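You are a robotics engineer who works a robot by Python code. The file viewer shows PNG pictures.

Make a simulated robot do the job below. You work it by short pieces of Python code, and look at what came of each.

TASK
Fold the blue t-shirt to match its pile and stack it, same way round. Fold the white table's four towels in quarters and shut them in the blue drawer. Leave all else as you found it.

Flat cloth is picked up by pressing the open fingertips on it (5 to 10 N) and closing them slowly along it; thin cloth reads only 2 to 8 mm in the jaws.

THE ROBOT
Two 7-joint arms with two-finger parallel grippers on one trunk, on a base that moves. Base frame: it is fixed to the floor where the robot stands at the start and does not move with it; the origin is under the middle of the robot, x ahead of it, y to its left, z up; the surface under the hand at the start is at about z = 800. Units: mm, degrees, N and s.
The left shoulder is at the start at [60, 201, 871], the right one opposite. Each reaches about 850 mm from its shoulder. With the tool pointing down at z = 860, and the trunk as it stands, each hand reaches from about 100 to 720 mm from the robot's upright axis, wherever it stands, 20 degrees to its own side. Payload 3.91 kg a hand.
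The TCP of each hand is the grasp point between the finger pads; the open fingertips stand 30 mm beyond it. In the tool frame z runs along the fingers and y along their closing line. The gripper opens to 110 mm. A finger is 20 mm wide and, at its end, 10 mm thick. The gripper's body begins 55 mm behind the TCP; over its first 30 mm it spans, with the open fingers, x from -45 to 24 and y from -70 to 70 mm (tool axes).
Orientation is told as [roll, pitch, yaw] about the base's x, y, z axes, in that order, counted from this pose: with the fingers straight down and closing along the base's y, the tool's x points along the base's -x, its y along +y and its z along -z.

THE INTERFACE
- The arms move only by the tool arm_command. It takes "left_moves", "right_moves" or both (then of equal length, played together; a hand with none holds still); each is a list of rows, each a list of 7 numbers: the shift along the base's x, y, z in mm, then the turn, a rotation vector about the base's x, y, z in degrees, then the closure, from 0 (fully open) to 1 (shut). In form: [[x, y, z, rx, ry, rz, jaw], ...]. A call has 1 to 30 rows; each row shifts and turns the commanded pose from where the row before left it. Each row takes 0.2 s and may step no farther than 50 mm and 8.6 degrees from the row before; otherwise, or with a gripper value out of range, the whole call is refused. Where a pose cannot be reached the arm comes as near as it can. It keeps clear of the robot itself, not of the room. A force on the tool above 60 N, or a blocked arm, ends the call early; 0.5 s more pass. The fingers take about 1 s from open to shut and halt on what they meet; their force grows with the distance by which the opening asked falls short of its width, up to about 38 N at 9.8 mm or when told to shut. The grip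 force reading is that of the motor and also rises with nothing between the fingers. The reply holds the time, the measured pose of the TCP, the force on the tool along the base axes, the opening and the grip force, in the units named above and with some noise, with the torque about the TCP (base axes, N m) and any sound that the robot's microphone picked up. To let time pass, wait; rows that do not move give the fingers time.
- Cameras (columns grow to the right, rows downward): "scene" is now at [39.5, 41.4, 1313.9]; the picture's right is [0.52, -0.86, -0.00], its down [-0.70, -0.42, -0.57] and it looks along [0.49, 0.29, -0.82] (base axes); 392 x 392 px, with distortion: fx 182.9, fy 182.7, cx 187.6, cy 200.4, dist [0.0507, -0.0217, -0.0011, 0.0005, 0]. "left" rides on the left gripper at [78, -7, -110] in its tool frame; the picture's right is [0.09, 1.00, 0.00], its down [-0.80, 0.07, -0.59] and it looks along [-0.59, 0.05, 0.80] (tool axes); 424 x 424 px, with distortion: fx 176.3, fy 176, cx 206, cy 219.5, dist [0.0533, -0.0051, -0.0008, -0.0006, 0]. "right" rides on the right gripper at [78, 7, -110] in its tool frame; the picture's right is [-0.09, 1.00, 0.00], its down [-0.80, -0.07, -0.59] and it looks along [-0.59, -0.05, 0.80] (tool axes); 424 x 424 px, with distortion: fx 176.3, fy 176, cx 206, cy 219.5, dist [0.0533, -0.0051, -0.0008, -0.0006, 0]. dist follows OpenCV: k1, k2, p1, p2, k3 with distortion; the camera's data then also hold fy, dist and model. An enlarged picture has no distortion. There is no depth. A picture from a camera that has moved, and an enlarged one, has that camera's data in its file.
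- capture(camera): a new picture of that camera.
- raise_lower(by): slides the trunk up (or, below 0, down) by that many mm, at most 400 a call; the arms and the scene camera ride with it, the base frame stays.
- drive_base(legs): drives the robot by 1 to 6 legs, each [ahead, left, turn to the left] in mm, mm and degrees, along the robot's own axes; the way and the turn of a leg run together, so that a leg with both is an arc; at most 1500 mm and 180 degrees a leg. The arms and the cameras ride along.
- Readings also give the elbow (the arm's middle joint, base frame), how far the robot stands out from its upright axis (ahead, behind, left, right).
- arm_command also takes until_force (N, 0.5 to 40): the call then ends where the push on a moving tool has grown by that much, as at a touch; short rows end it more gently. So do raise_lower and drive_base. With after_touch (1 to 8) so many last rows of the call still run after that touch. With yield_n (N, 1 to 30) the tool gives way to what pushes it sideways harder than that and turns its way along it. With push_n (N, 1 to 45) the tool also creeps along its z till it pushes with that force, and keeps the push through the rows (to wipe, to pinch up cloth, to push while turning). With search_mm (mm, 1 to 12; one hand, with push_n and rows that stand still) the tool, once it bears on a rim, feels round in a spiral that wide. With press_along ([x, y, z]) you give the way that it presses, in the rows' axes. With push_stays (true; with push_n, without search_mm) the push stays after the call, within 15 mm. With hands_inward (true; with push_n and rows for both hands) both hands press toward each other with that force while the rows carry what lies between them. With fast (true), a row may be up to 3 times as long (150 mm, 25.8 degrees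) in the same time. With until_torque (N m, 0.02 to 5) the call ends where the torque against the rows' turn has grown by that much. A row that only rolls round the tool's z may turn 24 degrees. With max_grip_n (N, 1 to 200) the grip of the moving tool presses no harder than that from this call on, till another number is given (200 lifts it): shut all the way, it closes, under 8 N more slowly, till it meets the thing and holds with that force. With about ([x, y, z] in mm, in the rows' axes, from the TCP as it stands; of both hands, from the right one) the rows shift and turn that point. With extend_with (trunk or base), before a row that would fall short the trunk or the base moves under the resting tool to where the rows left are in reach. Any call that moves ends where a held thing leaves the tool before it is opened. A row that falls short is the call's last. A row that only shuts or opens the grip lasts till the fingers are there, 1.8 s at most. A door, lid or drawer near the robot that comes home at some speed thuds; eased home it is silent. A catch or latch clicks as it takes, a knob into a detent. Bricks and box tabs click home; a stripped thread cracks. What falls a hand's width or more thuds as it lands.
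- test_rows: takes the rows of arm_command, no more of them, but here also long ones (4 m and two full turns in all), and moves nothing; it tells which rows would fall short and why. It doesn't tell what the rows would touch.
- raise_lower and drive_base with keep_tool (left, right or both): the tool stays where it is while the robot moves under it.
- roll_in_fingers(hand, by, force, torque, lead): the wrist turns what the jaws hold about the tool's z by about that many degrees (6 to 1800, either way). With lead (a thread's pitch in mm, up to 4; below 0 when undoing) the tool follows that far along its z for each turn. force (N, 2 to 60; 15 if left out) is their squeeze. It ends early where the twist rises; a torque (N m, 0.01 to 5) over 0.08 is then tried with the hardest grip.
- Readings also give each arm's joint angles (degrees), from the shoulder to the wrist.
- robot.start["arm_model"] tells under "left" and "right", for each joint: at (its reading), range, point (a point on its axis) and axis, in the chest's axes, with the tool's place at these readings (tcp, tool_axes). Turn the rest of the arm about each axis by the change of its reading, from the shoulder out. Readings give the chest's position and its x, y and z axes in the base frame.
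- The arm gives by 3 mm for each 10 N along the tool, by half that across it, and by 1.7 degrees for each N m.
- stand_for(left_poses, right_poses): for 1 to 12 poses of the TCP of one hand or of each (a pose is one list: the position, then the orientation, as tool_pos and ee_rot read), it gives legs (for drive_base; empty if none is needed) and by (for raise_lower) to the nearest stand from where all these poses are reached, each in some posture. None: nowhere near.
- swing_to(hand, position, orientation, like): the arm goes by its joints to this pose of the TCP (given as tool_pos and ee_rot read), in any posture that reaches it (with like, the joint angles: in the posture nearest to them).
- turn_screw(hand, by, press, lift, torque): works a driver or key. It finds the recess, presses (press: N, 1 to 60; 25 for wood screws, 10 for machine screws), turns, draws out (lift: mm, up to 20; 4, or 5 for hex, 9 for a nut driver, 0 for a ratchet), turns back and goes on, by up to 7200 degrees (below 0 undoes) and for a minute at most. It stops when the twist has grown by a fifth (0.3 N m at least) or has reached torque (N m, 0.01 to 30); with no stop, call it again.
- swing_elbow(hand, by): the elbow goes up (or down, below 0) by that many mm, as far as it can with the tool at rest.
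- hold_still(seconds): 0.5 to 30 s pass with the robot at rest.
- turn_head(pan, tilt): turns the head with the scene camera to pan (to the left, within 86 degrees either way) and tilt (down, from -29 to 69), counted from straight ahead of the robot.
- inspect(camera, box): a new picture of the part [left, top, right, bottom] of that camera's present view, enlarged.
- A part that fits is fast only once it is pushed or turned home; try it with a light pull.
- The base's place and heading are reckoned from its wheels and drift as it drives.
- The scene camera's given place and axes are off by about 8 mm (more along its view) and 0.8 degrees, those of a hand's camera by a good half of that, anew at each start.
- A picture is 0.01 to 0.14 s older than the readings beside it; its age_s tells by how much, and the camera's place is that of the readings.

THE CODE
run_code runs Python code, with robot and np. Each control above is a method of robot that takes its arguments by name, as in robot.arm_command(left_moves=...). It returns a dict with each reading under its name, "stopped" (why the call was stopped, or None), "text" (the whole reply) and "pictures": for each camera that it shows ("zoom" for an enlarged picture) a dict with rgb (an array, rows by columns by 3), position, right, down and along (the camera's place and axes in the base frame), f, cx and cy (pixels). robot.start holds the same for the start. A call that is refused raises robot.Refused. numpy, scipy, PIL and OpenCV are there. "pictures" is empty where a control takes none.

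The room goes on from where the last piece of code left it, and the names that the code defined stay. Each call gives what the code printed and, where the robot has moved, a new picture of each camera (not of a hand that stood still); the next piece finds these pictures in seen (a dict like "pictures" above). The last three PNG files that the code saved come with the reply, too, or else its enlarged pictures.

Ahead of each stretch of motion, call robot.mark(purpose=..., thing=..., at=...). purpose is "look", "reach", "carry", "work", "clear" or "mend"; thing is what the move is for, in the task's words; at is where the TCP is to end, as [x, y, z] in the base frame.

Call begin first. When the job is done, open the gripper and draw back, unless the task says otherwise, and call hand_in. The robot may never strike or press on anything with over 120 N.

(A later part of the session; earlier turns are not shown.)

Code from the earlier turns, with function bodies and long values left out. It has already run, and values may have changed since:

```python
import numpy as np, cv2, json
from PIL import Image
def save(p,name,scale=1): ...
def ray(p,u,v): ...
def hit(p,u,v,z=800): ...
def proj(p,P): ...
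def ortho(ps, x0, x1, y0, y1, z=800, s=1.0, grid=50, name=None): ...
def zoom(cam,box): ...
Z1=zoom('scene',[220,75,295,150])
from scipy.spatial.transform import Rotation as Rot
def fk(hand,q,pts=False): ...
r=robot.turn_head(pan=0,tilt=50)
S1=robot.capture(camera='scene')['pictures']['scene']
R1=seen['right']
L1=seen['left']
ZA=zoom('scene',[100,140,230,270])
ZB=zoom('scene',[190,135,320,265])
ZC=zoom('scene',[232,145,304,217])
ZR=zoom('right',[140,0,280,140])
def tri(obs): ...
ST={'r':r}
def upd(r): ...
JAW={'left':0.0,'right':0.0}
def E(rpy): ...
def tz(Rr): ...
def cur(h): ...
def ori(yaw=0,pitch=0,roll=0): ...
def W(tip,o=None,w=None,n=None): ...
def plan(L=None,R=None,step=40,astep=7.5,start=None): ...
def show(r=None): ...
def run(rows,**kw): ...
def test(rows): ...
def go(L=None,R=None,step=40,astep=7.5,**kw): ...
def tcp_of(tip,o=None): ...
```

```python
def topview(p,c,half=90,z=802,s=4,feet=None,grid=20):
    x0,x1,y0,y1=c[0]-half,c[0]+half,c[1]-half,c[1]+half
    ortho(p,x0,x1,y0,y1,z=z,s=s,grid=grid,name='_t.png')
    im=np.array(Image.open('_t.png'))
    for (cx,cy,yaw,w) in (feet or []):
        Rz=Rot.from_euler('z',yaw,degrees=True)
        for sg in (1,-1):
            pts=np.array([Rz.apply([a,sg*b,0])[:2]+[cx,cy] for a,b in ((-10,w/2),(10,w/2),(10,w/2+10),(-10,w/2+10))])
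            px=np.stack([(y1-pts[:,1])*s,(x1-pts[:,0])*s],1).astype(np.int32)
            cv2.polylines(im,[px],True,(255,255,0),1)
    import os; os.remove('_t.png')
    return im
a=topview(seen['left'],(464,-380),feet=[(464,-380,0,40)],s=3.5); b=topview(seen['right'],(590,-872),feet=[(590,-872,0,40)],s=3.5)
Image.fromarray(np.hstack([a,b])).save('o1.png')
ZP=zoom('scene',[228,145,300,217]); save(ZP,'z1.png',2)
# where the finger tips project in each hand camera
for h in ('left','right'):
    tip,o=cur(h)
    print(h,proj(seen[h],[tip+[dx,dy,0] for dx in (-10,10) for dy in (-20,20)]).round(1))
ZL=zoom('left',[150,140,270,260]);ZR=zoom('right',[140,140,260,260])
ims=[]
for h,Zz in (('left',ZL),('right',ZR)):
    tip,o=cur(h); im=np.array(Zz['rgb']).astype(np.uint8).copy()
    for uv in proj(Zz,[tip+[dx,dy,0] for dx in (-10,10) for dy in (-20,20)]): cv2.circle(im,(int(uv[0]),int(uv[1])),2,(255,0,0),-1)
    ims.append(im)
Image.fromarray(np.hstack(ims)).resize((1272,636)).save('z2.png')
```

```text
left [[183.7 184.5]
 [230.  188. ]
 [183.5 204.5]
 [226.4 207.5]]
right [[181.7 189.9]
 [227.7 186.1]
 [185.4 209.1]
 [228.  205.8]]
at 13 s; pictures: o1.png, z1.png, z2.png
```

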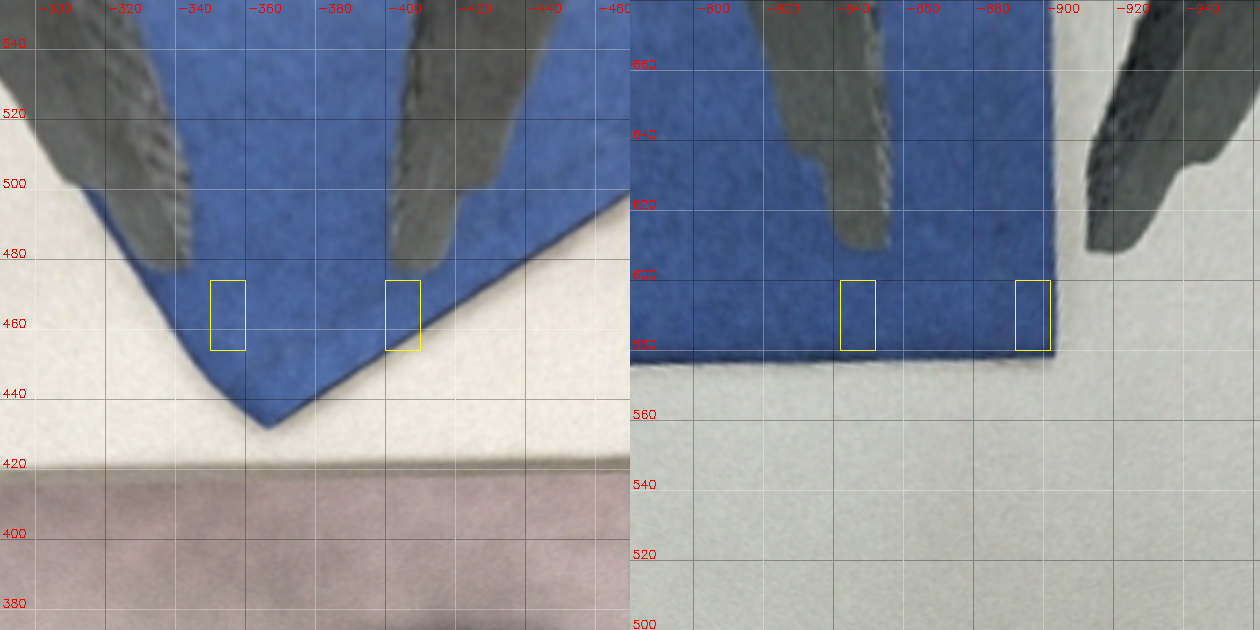

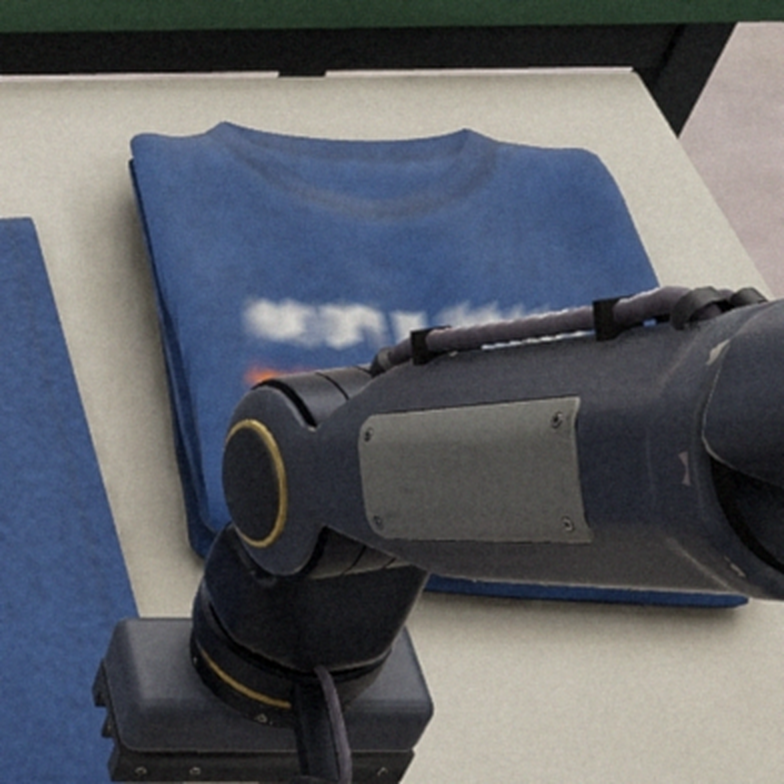

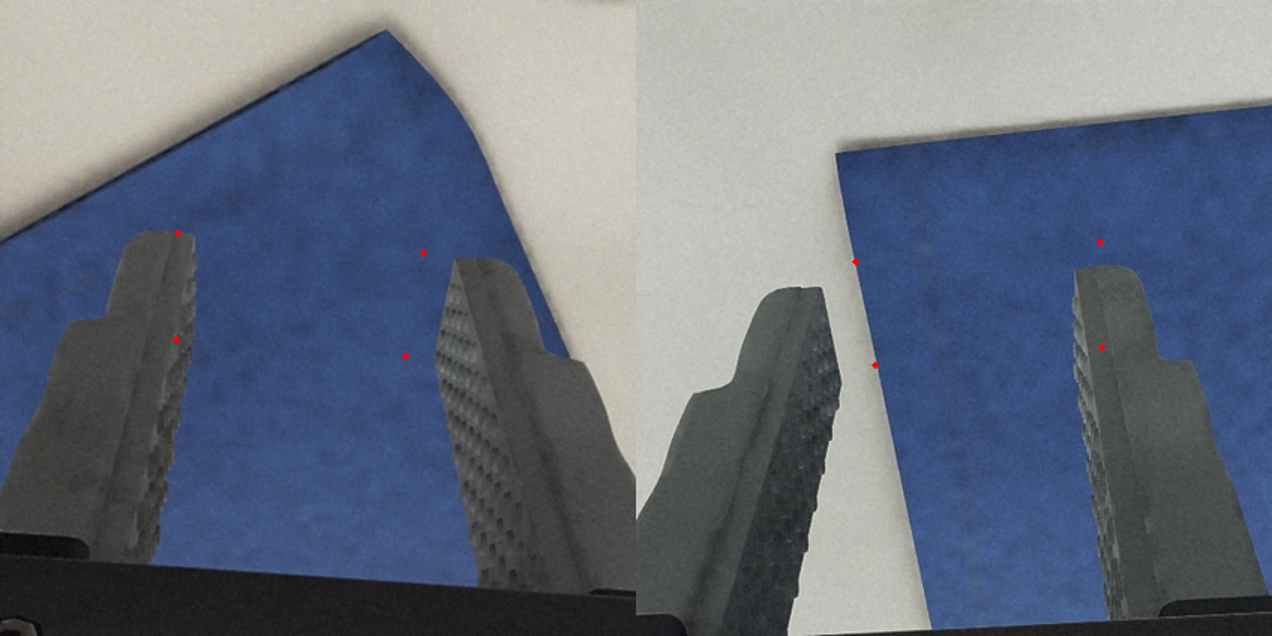

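```python
CAMD={'left':(-3.8,-0.5,0.0),'right':(5.0,-4.2,0.0)}
def fixp(p,h):
    if h not in CAMD: return p
    q=dict(p);d=CAMD[h]
    q['position']=np.array(p['position'])+d[0]*np.array(p['right'])+d[1]*np.array(p['down'])+d[2]*np.array(p['along'])
    return q
pts={'farL':((52,268),ZP,(132,135)),'farR':((375,203),ZP,(598,152)),'colL':((95,256),ZP,(224,122)),'colR':((270,221),ZP,(468,129)),'nearL':((362,465),ZC,(168,533)),'nearR':((722,380),ZC,(720,558)),'prL':((328,390),ZC,(214,412)),'prR':((578,337),ZC,(600,430))}
for k,(a,Zz,b) in pts.items():
    print(k,tri([(Z1,a[0]/2,a[1]/2),(Zz,b[0]/2,b[1]/2)]), hit(Zz,b[0]/2,b[1]/2,z=830).round())
print('table corner',hit(ZP,633/2,68/2,800).round(),hit(Z1,326/2,181/2,800).round())
print('hem far corner',hit(ZP,33/2,218/2,802).round(),hit(Z1,8/2,358/2,802).round())
```

```text
farL (array([1112.9, -959.1,  823.4]), [array([0.4, 0.7]), array([-0.3, -0.8])]) [1103. -956.  830.]
farR (array([ 1100.4, -1238.9,   819.8]), [array([0.8, 1.1]), array([-0.6, -1.4])]) [ 1084. -1230.   830.]
colL (array([ 1146.9, -1025.9,   808. ]), [array([0.6, 1. ]), array([-0.5, -1.2])]) [ 1115. -1014.   830.]
colR (array([ 1136.1, -1175. ,   809.1]), [array([0.3, 0.5]), array([-0.2, -0.5])]) [ 1107. -1159.   830.]
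nearL (array([ 795.7, -938.7,  819.7]), [array([2.1, 2.4]), array([-1.3, -3.3])]) [ 782. -935.  830.]
nearR (array([  773.5, -1209.9,   820.8]), [array([0.8, 0.9]), array([-0.5, -1.2])]) [  764. -1203.   830.]
prL (array([ 870.8, -977.8,  827.8]), [array([0.6, 0.9]), array([-0.4, -1.1])]) [ 867. -977.  830.]
prR (array([  861.5, -1180.8,   822. ]), [array([0.4, 0.6]), array([-0.2, -0.7])]) [  853. -1175.   830.]
table corner [ 1210. -1307.   800.] [ 1198. -1288.   800.]
hem far corner [1060. -895.  802.] [1055. -882.  802.]
at 13 s; pictures: none, as the robot has not moved
```

```python
robot.mark(purpose='reach',thing='blue t-shirt: near sleeve and hem corner',at=[464,-380,832])
go([W([464,-381,808],ori(),n=2)],[W([588,-867,808],ori(),n=2)])
def still(h,n): return [[0,0,0,0,0,0,JAW[h]] for _ in range(n)]
r=run({'left':still('left',5),'right':still('right',5)},push_n=7); show(); print(r['text'][-600:])
```

```text
t 14.0 stopped: None base [63.4, -610.2, -0.3]
  left tip [ 463.7 -380.8  808.1] rot [-0.1, -0.3, 0.1] F [-0.5, 0.2, 0.3] w 40.2 g 0.1 q [-2, 47, -13, 116, -34, 18, 25]
  right tip [ 587.5 -865.9  807.1] rot [0.1, -0.2, 0.4] F [0.1, -0.2, 0.0] w 39.8 g 0.2 q [7, 56, -4, 87, -28, 38, 12]
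t 15.1 stopped: None base [63.4, -610.2, -0.3]
  left tip [ 463.9 -381.1  802.3] rot [-0.2, -0.3, 0.0] F [-1.2, 0.0, 7.1] w 40.2 g 0.3 q [-2, 48, -14, 115, -34, 18, 26]
  right tip [ 588.2 -866.6  802.3] rot [0.0, -0.4, 0.4] F [-0.4, 1.0, 6.7] w 39.8 g 0.1 q [7, 56, -4, 86, -28, 37, 12]
: [0.08, 0.5, 2.98]
right_ft_torque: [-0.19, 0.04, -0.01]
right_width: 39.8
right_grip_force: 0.1
right_joint angles: [6.8, 56.4, -4.1, 86.1, -27.7, 37.2, 12.5]
right_elbow: [399.0, -908.0, 1285.0]
left joints allow a turn about the tool's z of: [230.0, -240.0]
right joints allow a turn about the tool's z of: [220.0, -210.0]
trunk travel left (down, up): [-565.0, 25.0]
robot x, y, heading: [63.4, -610.2, -0.3]
stands out: [580.0, 290.0, 330.0, 360.0]
chest position: [62.9, -610.0, 1120.8]
chest axes: [[1.0, -0.0045, -0.0016], [0.0045, 1.0, 0.0], [0.0016, 0.0, 1.0]]
head pan, tilt: [-0.1, 49.9]
at 15 s; pictures: scene, right, left
```

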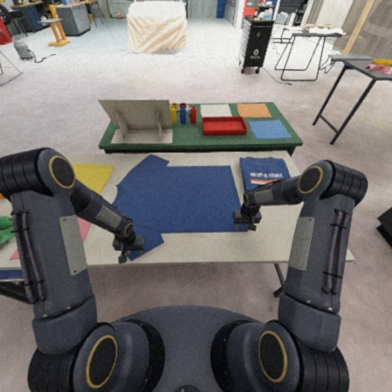

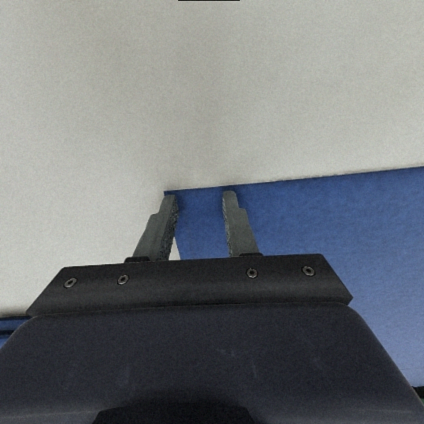

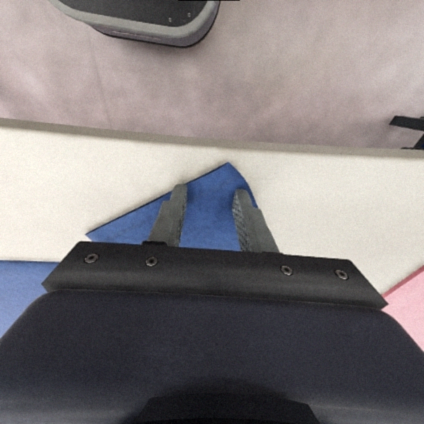

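```python
def close_rows(h,shift=(0,0),n=8,extra=2):
    w0=110*(1-JAW[h]);rows=[]
    for i in range(1,n+1):
        rows.append([shift[0]/n,shift[1]/n,0,0,0,0,float(min(1,1-w0*(1-i/n)/110))])
    rows+= [[0,0,0,0,0,0,1.0] for _ in range(extra)]
    return rows
r=run({'left':close_rows('left',(0,-4)),'right':close_rows('right',(0,16))},push_n=7); show()
robot.mark(purpose='work',thing='blue t-shirt: draw it nearer and fold the near side over',at=[692,-385,850])
tl,_=cur('left');tr,_=cur('right')
go([W(tl+[-8,0,22],ori(),n=3)],[W(tr+[-8,0,22],ori(),n=3)])
ZL=zoom('left',[140,130,280,270]);ZR=zoom('right',[135,130,275,270])
Image.fromarray(np.hstack([ZL['rgb'],ZR['rgb']]).astype(np.uint8)).resize((1272,636)).save('z2.png')
```

```text
t 17.4 stopped: None base [63.4, -610.2, -0.3]
  left tip [ 464.5 -385.1  802.4] rot [-0.2, -0.3, 0.1] F [0.1, 0.9, 6.1] w 3.2 g 37.6 q [-2, 48, -14, 115, -34, 18, 26]
  right tip [ 588.8 -851.5  802.2] rot [-0.4, -0.5, -0.1] F [0.6, -1.4, 8.5] w 3.5 g 37.9 q [4, 57, -5, 87, -28, 37, 15]
t 18.7 stopped: None base [63.4, -610.2, -0.3]
  left tip [ 456.3 -385.2  822. ] rot [0.2, 0.2, 0.2] F [0.7, 0.0, 0.0] w 3.0 g 38.1 q [-4, 45, -14, 117, -33, 20, 26]
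  right tip [ 579.9 -850.2  820.8] rot [0.2, 0.6, 0.4] F [0.3, 0.7, -0.3] w 3.5 g 38.4 q [4, 54, -4, 89, -27, 39, 14]
at 19 s; pictures: scene, right, left, z2.png
```

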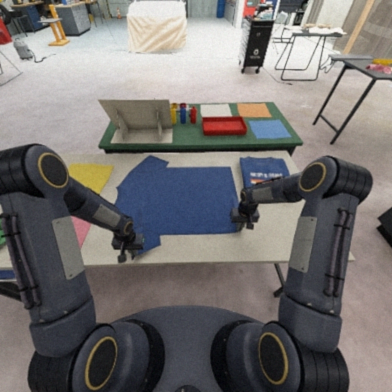

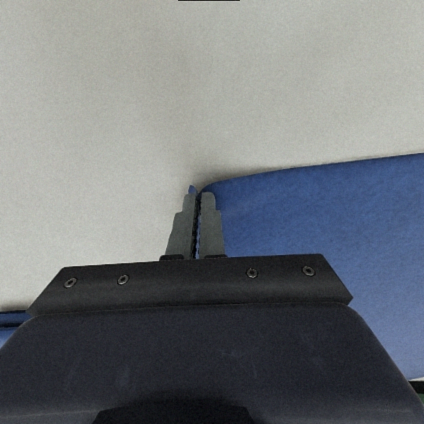

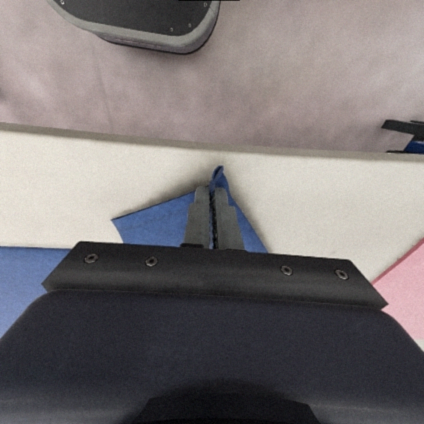

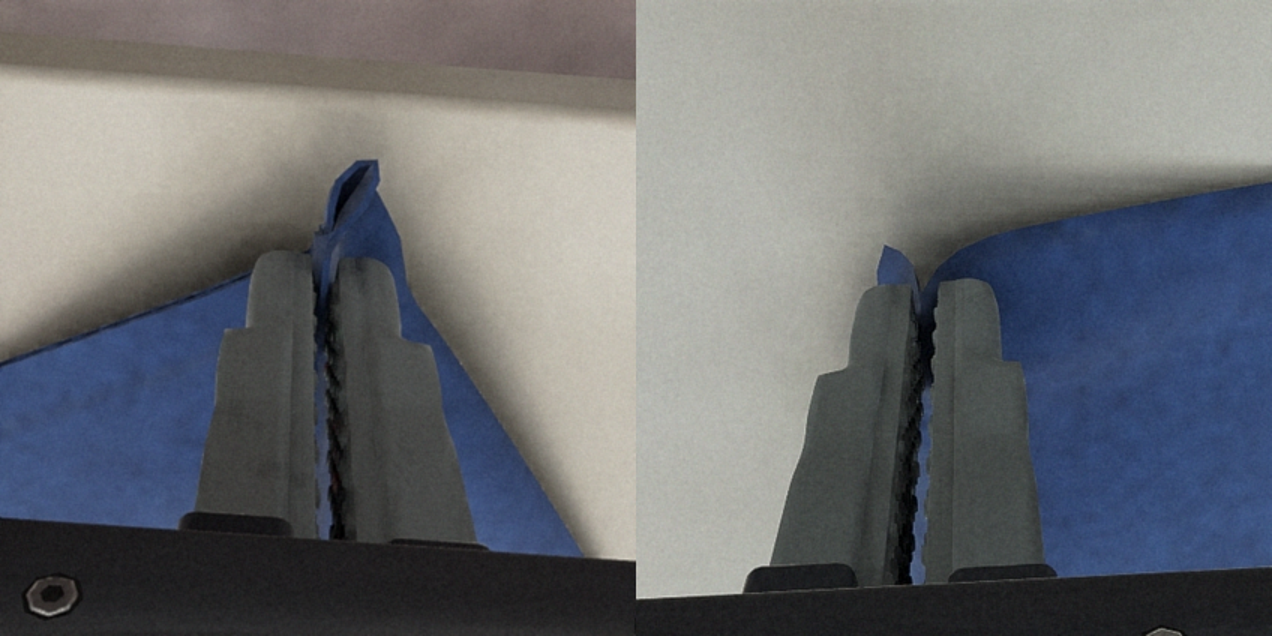

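```python
rows=plan([W([259,-385,824],ori(0,25))],[W([384,-850,820],ori(0,25))],step=20)
t=test(rows)
if 'every row' in t:
    r=run(rows); show()
    ZA=zoom('scene',[100,150,270,320])
    ortho([robot.capture(camera='scene')['pictures']['scene'],ZA],200,1150,-1100,-50,z=802,s=1.0,grid=50,name='o.png')
```

```text
every row is in reach
t 21.5 stopped: None base [63.4, -610.2, -0.3]
  left tip [ 259.2 -385.4  824.5] rot [0.0, 24.8, -0.3] F [0.4, -1.6, -0.4] w 3.0 g 38.0 q [-1, 45, -14, 135, -31, 25, 24]
  right tip [ 383.9 -850.4  820.3] rot [0.2, 24.8, 0.1] F [0.7, 0.9, -0.2] w 3.5 g 38.0 q [5, 49, -7, 110, -24, 46, 15]
at 22 s; pictures: scene, right, left, o.png
```

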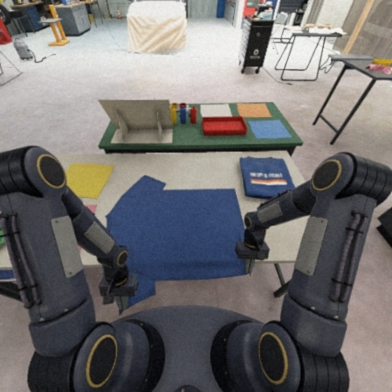

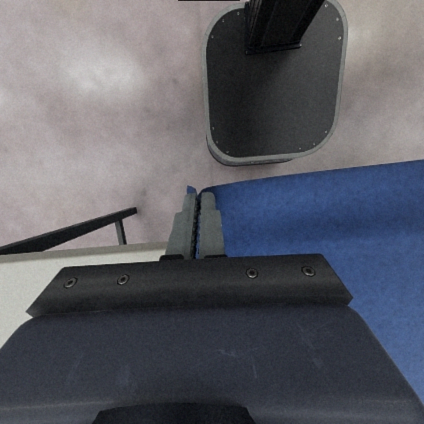

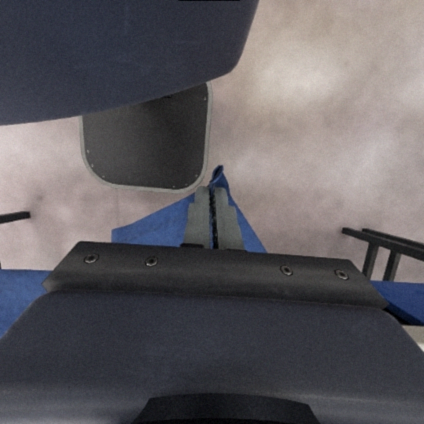

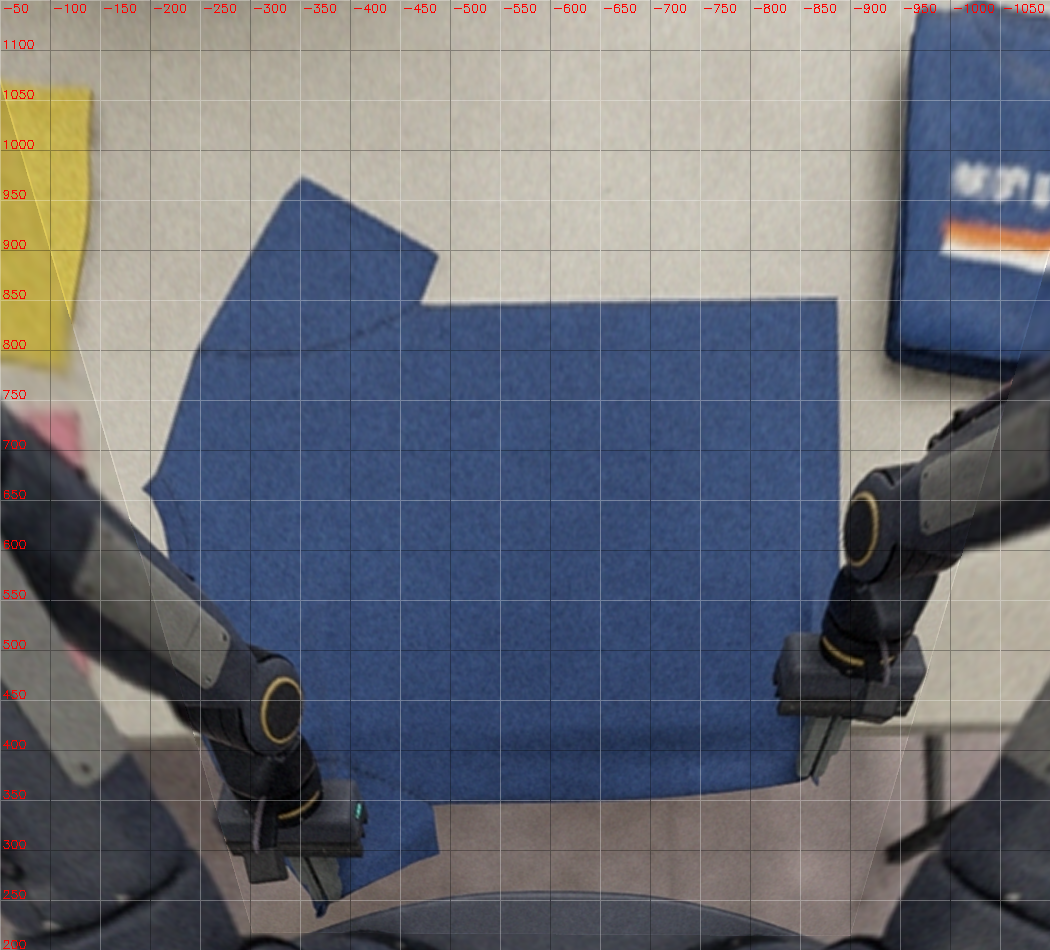

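```python
def arc(c,d,r,a,hk=0.88,z0=806):
    # c: point on the fold line (x,y); d: unit direction in which the flap travels; a: angle 0..180
    a=np.radians(a); d=np.array(d,float)
    xy=np.array(c,float)-d*r*np.cos(a)
    return [xy[0],xy[1],z0+hk*r*np.sin(a)]
Ls=[W(arc((467,-385),(1,0),212,a,0.92),ori(0,p)) for a,p in ((25,25),(45,26),(65,28),(85,30),(100,33))]
Rs=[W(arc((479,-851),(1,0),97,a,0.92),ori(0,p)) for a,p in ((25,25),(45,26),(65,28),(85,30),(100,33))]
rows=plan(Ls,Rs,step=26)
if 'every row' in test(rows):
    run(rows); show()
    r=upd(robot.drive_base(legs=[[155,0,0]],keep_tool='both')); show(); print(r['text'][-400:])
```

```text
every row is in reach
t 25.4 stopped: None base [63.4, -610.2, -0.3]
  left tip [ 503.5 -384.9  997.8] rot [-0.2, 33.0, 0.0] F [-0.1, -2.1, -0.4] w 3.0 g 38.1 q [-2, 45, -4, 76, -15, 93, 9]
  right tip [ 496.1 -850.6  893.9] rot [0.0, 33.2, 0.0] F [-0.1, 1.1, -0.2] w 3.5 g 37.7 q [3, 54, -4, 78, -17, 81, 8]
t 29.1 stopped: None base [214.7, -609.0, -0.5]
  left tip [ 502.  -385.3  997.8] rot [-0.2, 32.9, 0.0] F [0.1, -1.9, -0.6] w 3.0 g 38.1 q [-4, 24, -4, 113, -16, 78, 14]
  right tip [ 493.6 -851.6  894. ] rot [0.0, 33.2, -0.1] F [0.9, 1.0, 0.2] w 3.5 g 38.1 q [4, 39, -5, 115, -21, 60, 14]
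.5
right_grip_force: 38.1
right_joint angles: [3.7, 38.6, -4.6, 114.9, -21.3, 60.5, 13.9]
right_elbow: [483.0, -917.0, 1364.0]
trunk travel left (down, up): [-565.0, 25.0]
robot x, y, heading: [214.7, -609.0, -0.5]
stands out: [470.0, 290.0, 360.0, 370.0]
chest position: [216.4, -610.7, 1120.7]
chest axes: [[1.0, -0.0056, -0.002], [0.0056, 1.0, 0.0], [0.002, 0.0, 1.0]]
head pan, tilt: [-0.1, 49.9]
at 29 s; pictures: scene, right, left
```

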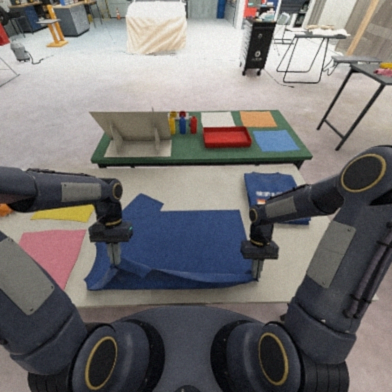

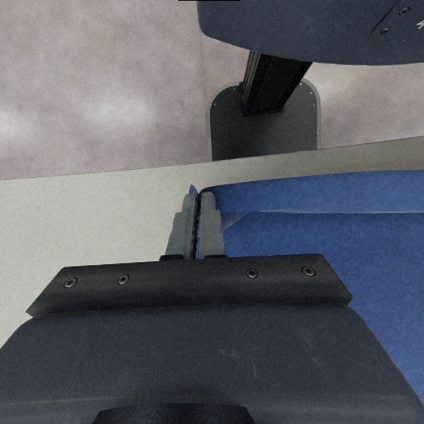

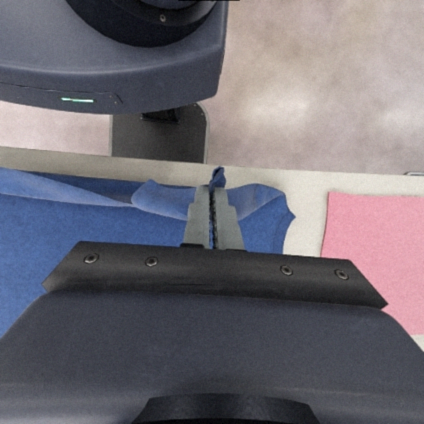

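```python
def scene_top(x0,x1,y0,y1,z=802,s=1.0,name='o.png',tiles=True,grid=50):
    S=robot.capture(camera='scene')['pictures']['scene']
    uv=proj(S,[[x,y,z] for x in (x0,x1) for y in (y0,y1)])
    u0,v0=np.clip(uv.min(0),0,391);u1,v1=np.clip(uv.max(0),0,391)
    ps=[S];T=110
    nu=max(1,int(np.ceil((u1-u0)/(T-12))));nv=max(1,int(np.ceil((v1-v0)/(T-12))))
    for i in range(nu):
        for j in range(nv):
            cu=u0+(u1-u0)*(i+.5)/nu;cv=v0+(v1-v0)*(j+.5)/nv
            a=int(np.clip(cu-T/2,0,392-T));b=int(np.clip(cv-T/2,0,392-T))
            ps.append(zoom('scene',[a,b,a+T,b+T]))
    ps=[fixs(p) for p in ps]
    ST['top']=ps
    return ortho(ps,x0,x1,y0,y1,z=z,s=s,grid=grid,name=name)
SC=np.array([7.,0,0])
def fixs(p):
    q=dict(p);hd=np.radians(ST['r']['robot x, y, heading'][2])
    q['position']=np.array(p['position'])+Rot.from_euler('z',hd).apply(SC);return q
_=scene_top(380,1050,-1000,-100,s=1.3)
save(zoom('scene',[75,170,275,320]),'z1.png',2.5)
```

```text
at 30 s; pictures: o.png, z1.png
```

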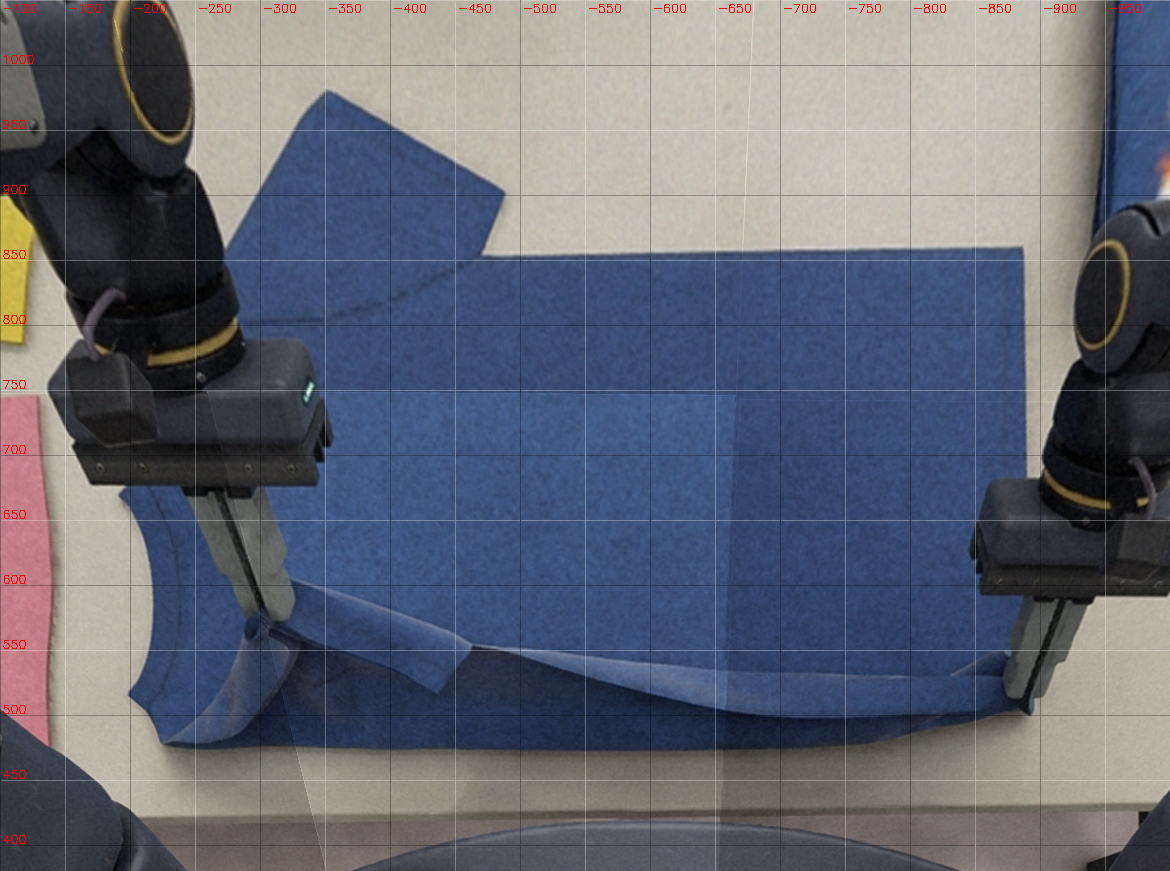

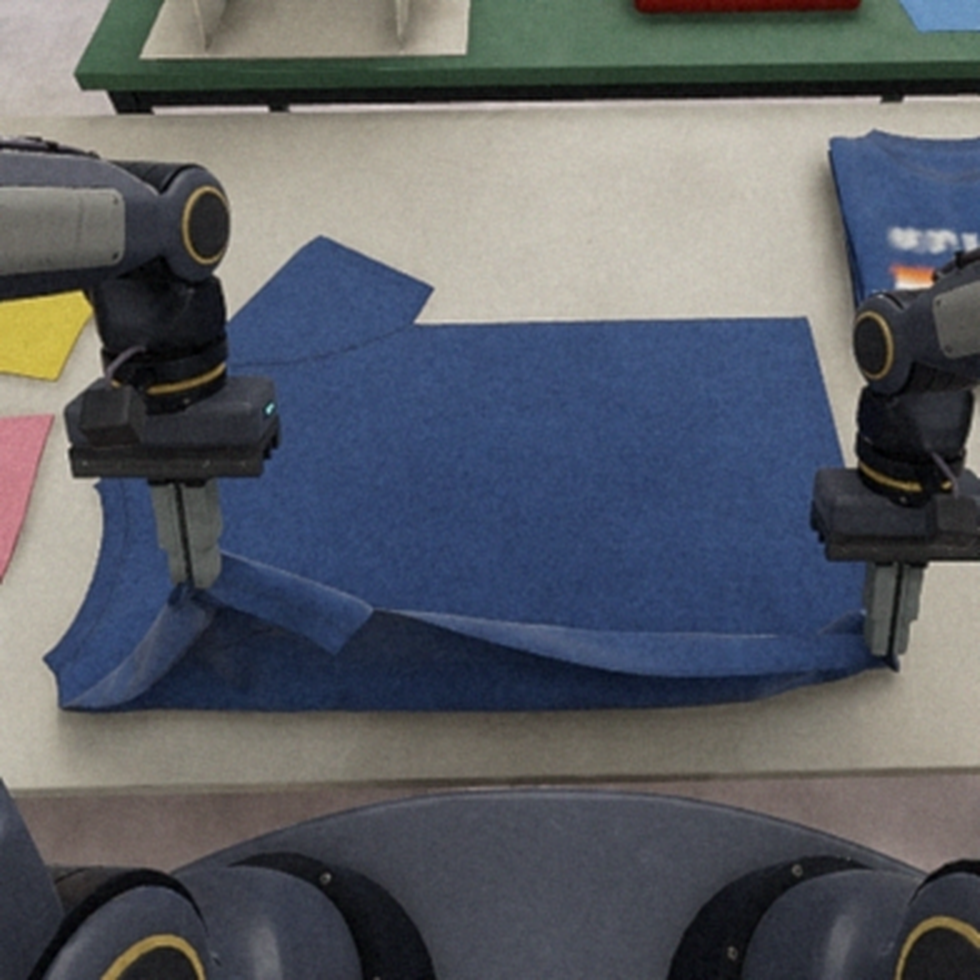

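```python
seq=((120,38),(140,44),(158,48),(170,48))
Ls=[W(arc((467,-385),(1,0),212,a,0.88),ori(0,p)) for a,p in seq]+[W([680,-385,820],ori(0,48))]
Rs=[W(arc((479,-851),(1,0),97,a,0.88),ori(0,p)) for a,p in seq]+[W([577,-851,818],ori(0,48))]
rows=plan(Ls,Rs,step=28)
if 'every row' in test(rows):
    run(rows); show()
    _=scene_top(380,1050,-1000,-100,s=1.3)
```

```text
every row is in reach
t 32.6 stopped: None base [214.6, -609.0, -0.5]
  left tip [ 680.1 -384.9  820.4] rot [-0.2, 48.0, -0.1] F [-0.5, -2.6, 1.2] w 3.2 g 38.3 q [5, 79, -6, 48, -14, 100, 4]
  right tip [ 576.3 -850.7  818.4] rot [0.3, 48.0, 0.2] F [0.5, 1.6, 1.1] w 3.5 g 37.8 q [7, 66, -5, 80, -17, 81, 8]
at 33 s; pictures: scene, right, left, o.png
```

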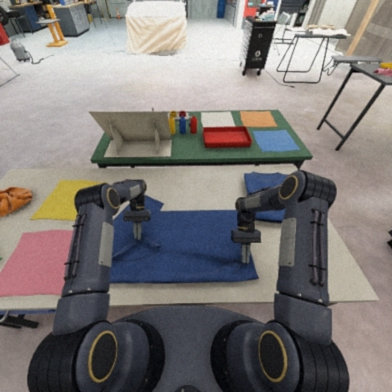

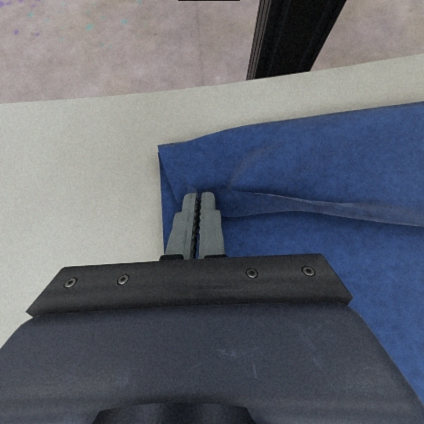

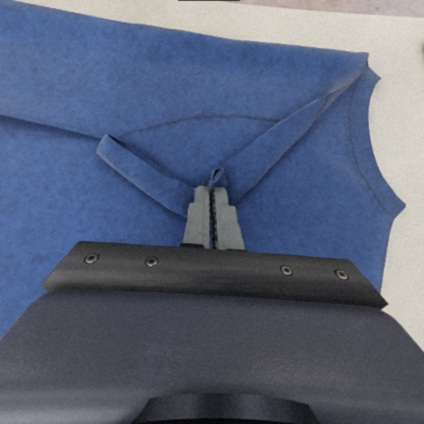

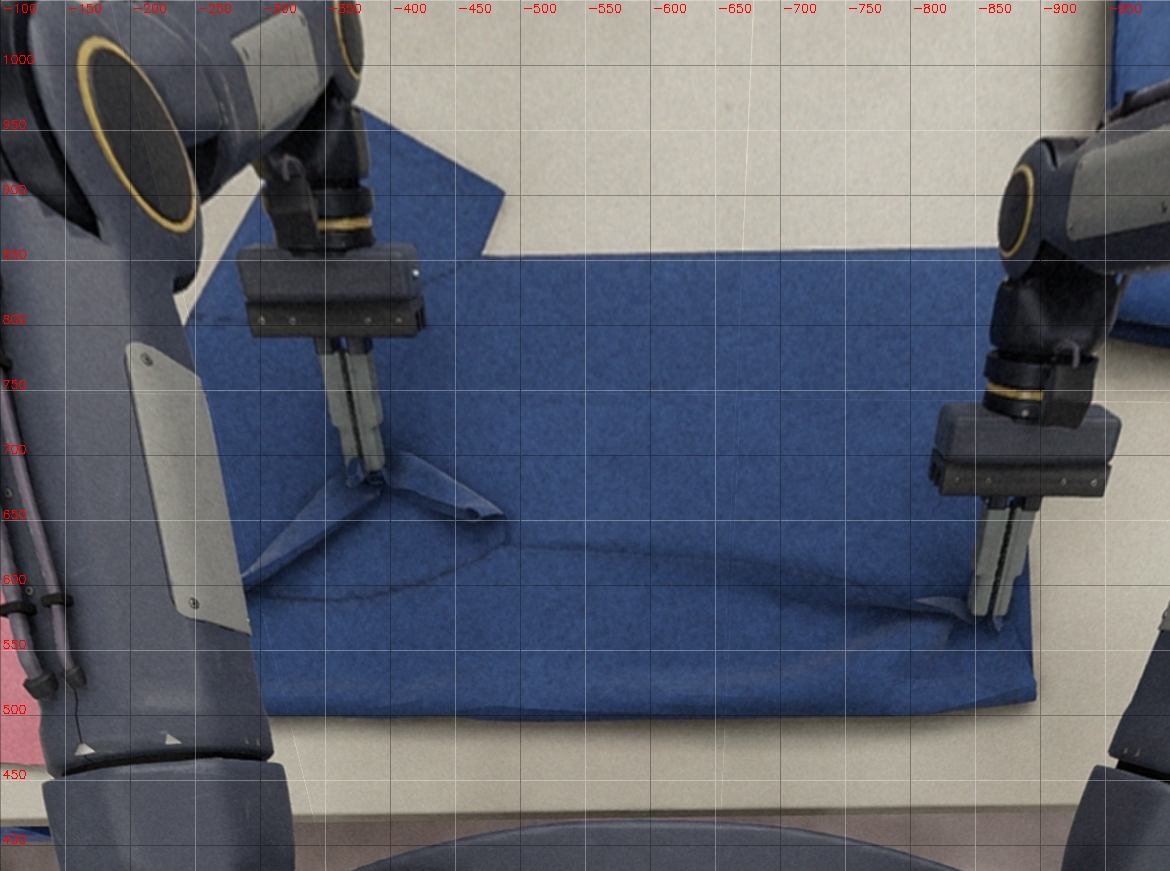

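```python
robot.mark(purpose='mend',thing='blue t-shirt: near fold too far in',at=[637,-385,840])
Ls=[W([620,-385,895],ori(0,48)),W([545,-385,950]),W([495,-385,965]),W([545,-385,905]),W([595,-385,850]),W([618,-385,822])]
Rs=[W([545,-851,850],ori(0,48)),W([505,-851,872]),W([475,-851,872]),W([490,-851,852]),W([508,-851,832]),W([517,-851,821])]
rows=plan(Ls,Rs,step=28)
if 'every row' in test(rows):
    run(rows); show()
    _=scene_top(380,1050,-1000,-100,s=1.3)
    a=topview(fixp(seen['left'],'left'),(560,-340),half=160,z=808,s=2); b=topview(fixp(seen['right'],'right'),(540,-790),half=160,z=808,s=2)
    a=topview(fixp(robot.capture(camera='left')['pictures']['left'],'left'),(560,-340),half=160,z=808,s=2); b=topview(fixp(robot.capture(camera='right')['pictures']['right'],'right'),(540,-790),half=160,z=808,s=2)
    Image.fromarray(np.hstack([a,b])).save('o1.png')
```

```text
every row is in reach
t 36.8 stopped: None base [214.6, -609.0, -0.5]
  left tip [ 617.7 -385.   821.5] rot [-0.3, 48.0, -0.1] F [-0.5, -2.5, 0.6] w 3.2 g 38.0 q [4, 70, -7, 70, -14, 87, 6]
  right tip [ 517.2 -851.7  820. ] rot [-0.3, 48.0, -0.3] F [0.6, 1.6, 0.9] w 3.5 g 37.7 q [7, 61, -6, 94, -18, 72, 10]
at 38 s; pictures: scene, right, left, o.png, o1.png
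```

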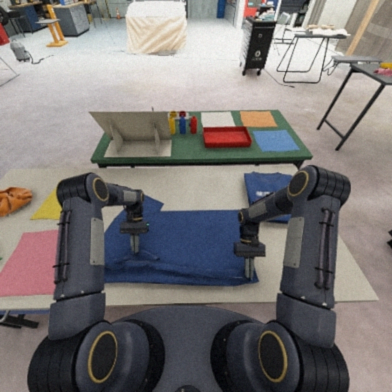

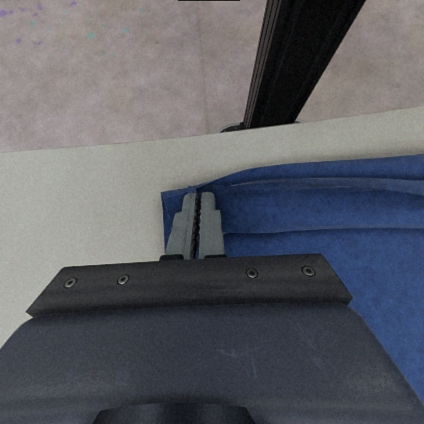

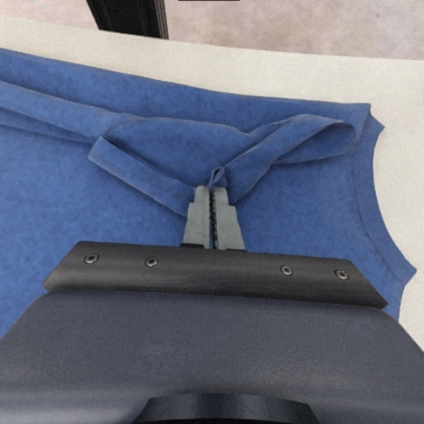

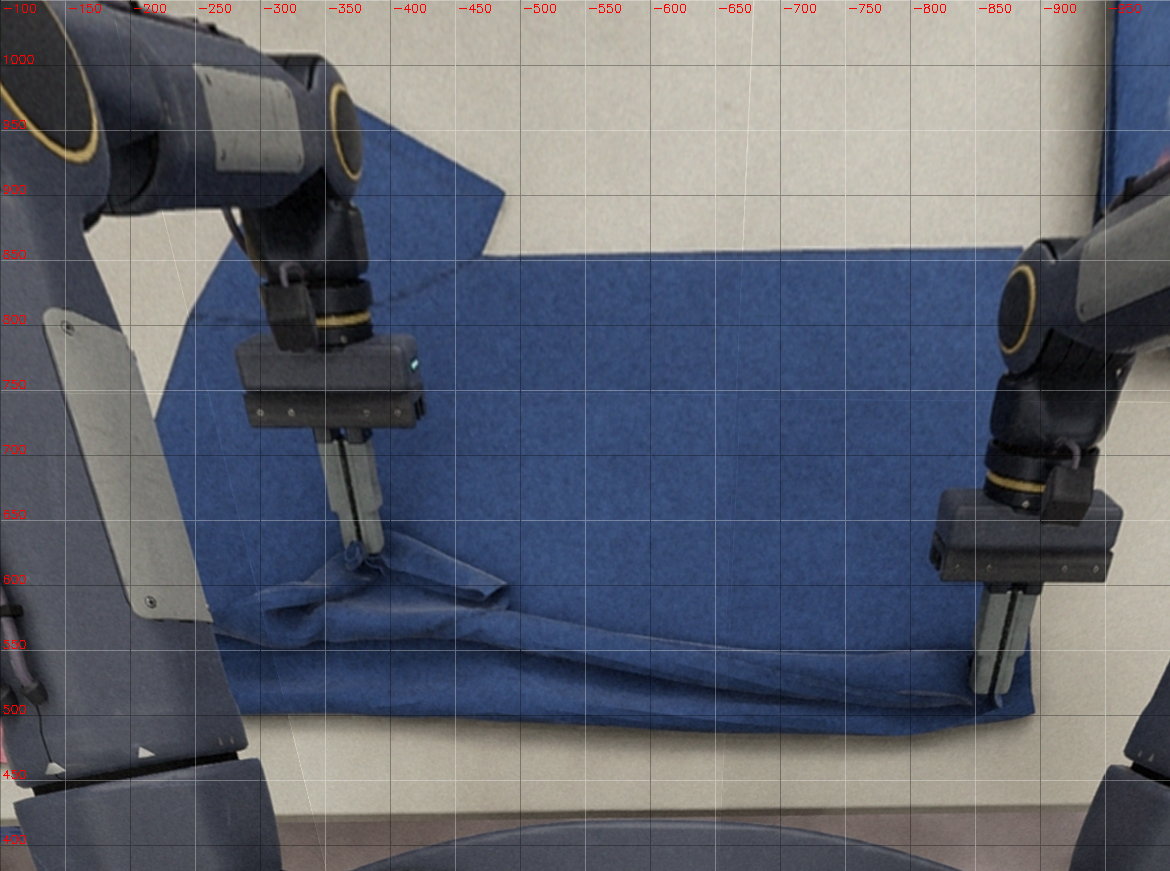

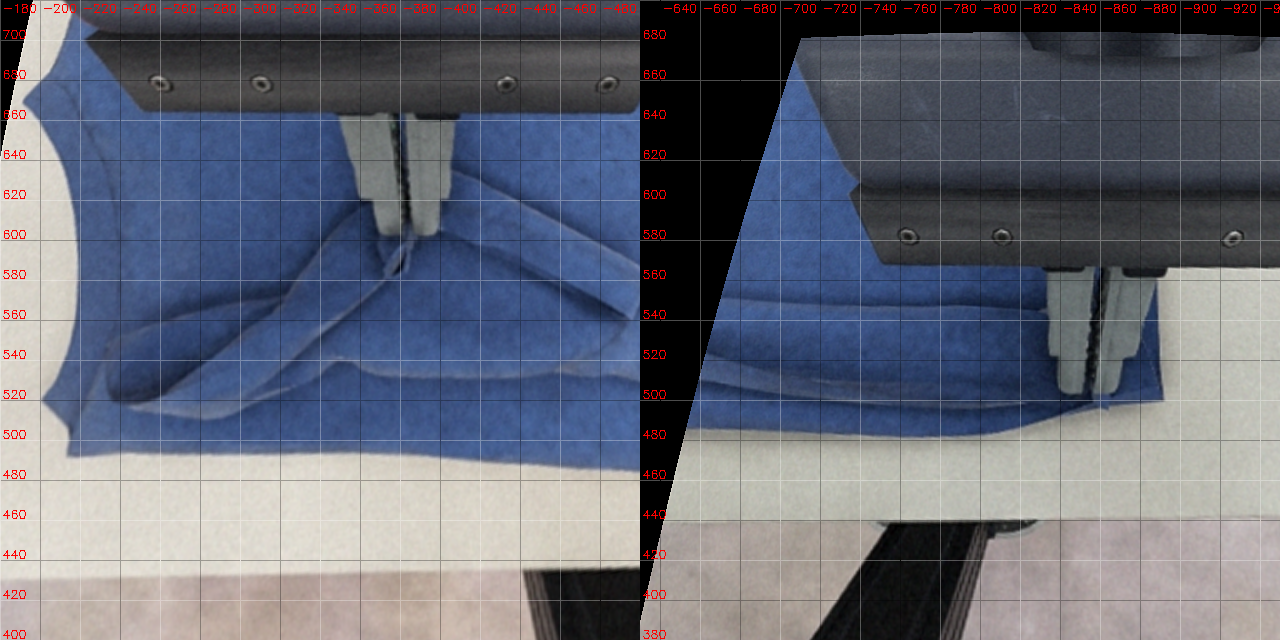

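```python
Ls=[W([590,-385,900],ori(0,45)),W([520,-385,975],ori(0,40)),W([450,-385,1002],ori(0,35)),W([405,-385,1000],ori(0,33))]
Rs=[W([512,-851,858],ori(0,45)),W([485,-851,888],ori(0,40)),W([452,-851,897],ori(0,35)),W([428,-851,890],ori(0,33))]
rows=plan(Ls,Rs,step=28)
if 'every row' in test(rows):
    run(rows); show()
    _=scene_top(380,1050,-1000,-100,s=1.3)
    def hand_top(cl,cr,half=160,z=806,s=2,name='o1.png',fl=None,fr=None):
        ims=[]
        for h,c,f in (('left',cl,fl),('right',cr,fr)):
            if c is not None: ims.append(topview(fixp(robot.capture(camera=h)['pictures'][h],h),c,half=half,z=z,s=s,feet=f))
        Image.fromarray(np.hstack(ims)).save(name)
    hand_top((500,-340),(500,-790))
```

```text
every row is in reach
t 40.6 stopped: None base [214.6, -609.0, -0.5]
  left tip [ 404.9 -385.   999.7] rot [0.4, 32.7, 0.2] F [0.2, -1.8, -0.4] w 3.2 g 38.0 q [-5, 12, -5, 132, -17, 72, 17]
  right tip [ 428.4 -850.2  890.4] rot [0.0, 32.9, 0.0] F [1.0, 1.5, -0.1] w 3.5 g 38.4 q [3, 35, -8, 128, -23, 51, 16]
at 41 s; pictures: scene, right, left, o.png, o1.png
```

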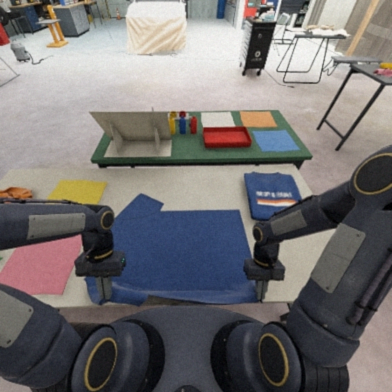

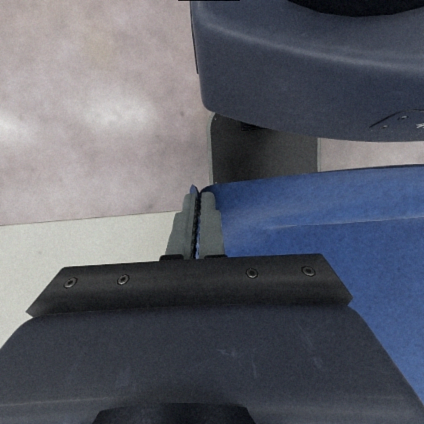

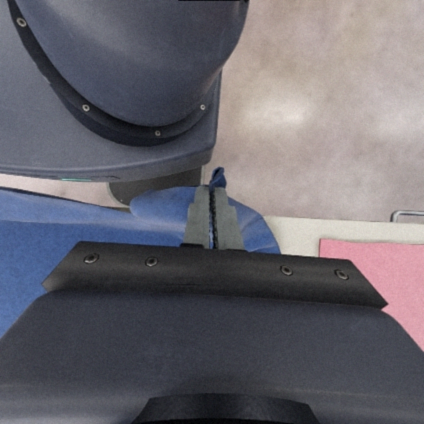

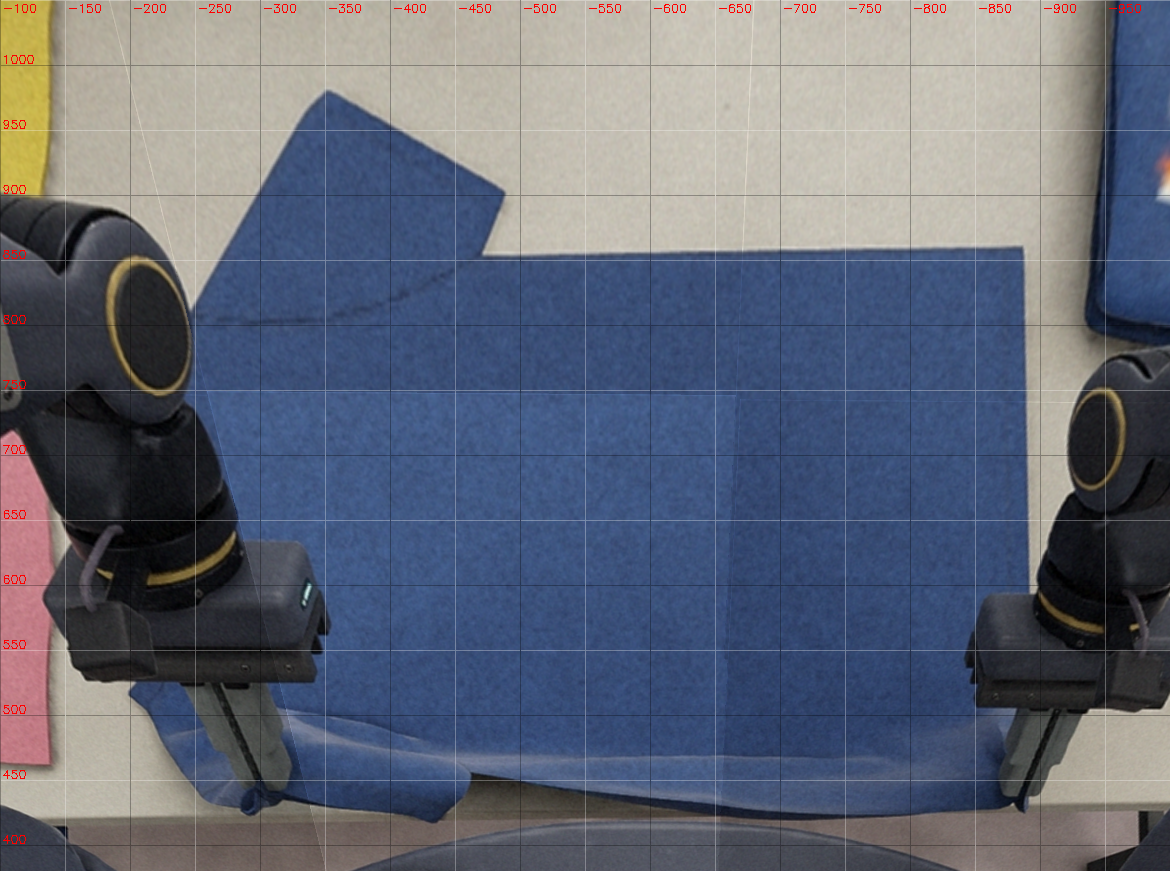

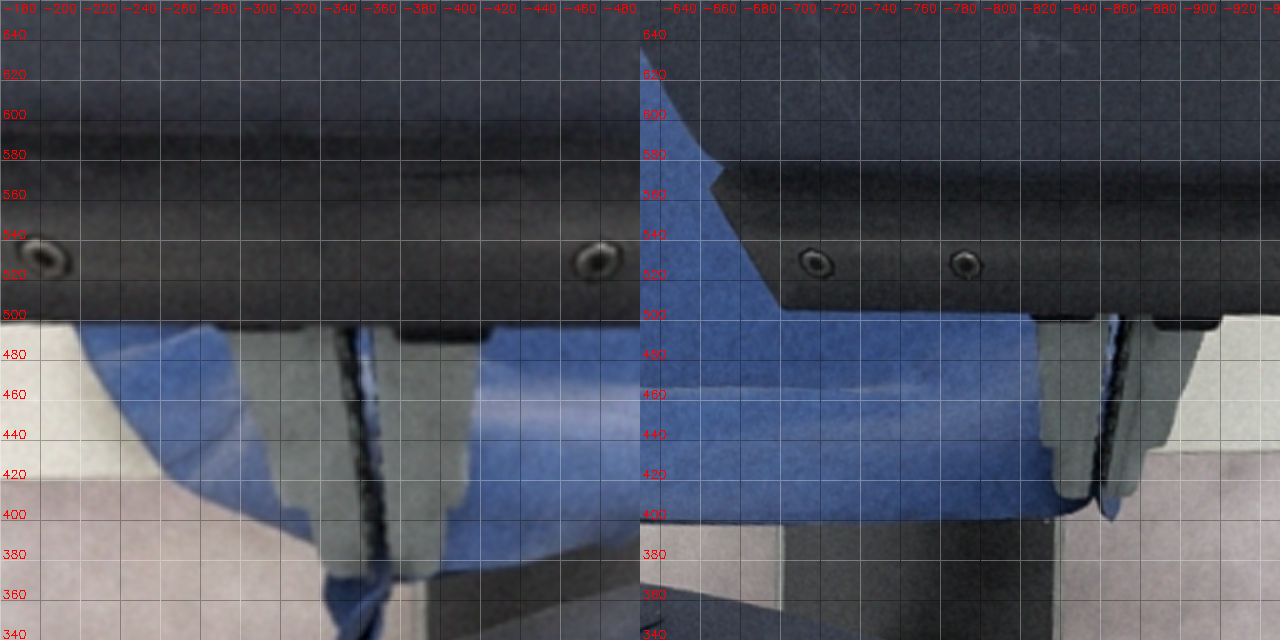

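```python
robot.mark(purpose='work',thing='blue t-shirt: fold the near side over',at=[648,-385,838])
Ls=[W([452,-385,988],ori(0,40)),W([498,-385,958],ori(0,48)),W([560,-385,900],ori(0,56)),W([608,-385,846],ori(0,60)),W([622,-385,826],ori(0,60))]
Rs=[W([455,-852,886],ori(0,40)),W([478,-852,873],ori(0,48)),W([502,-852,853],ori(0,56)),W([520,-852,834],ori(0,60)),W([526,-852,826],ori(0,60))]
rows=plan(Ls,Rs,step=28)
if 'every row' in test(rows):
    run(rows); show()
    _=scene_top(380,1050,-1000,-100,s=1.3)
    hand_top((540,-340),(540,-790))
```

```text
every row is in reach
t 44.3 stopped: None base [214.6, -609.0, -0.5]
  left tip [ 621.8 -384.8  826.2] rot [-0.2, 60.1, -0.2] F [-0.4, -3.0, 0.4] w 3.2 g 38.2 q [6, 79, -7, 55, -13, 104, 5]
  right tip [ 526.1 -852.1  826.3] rot [0.1, 60.1, 0.0] F [0.6, 2.2, -0.1] w 3.5 g 37.9 q [8, 69, -6, 82, -16, 87, 8]
at 44 s; pictures: scene, right, left, o.png, o1.png
```

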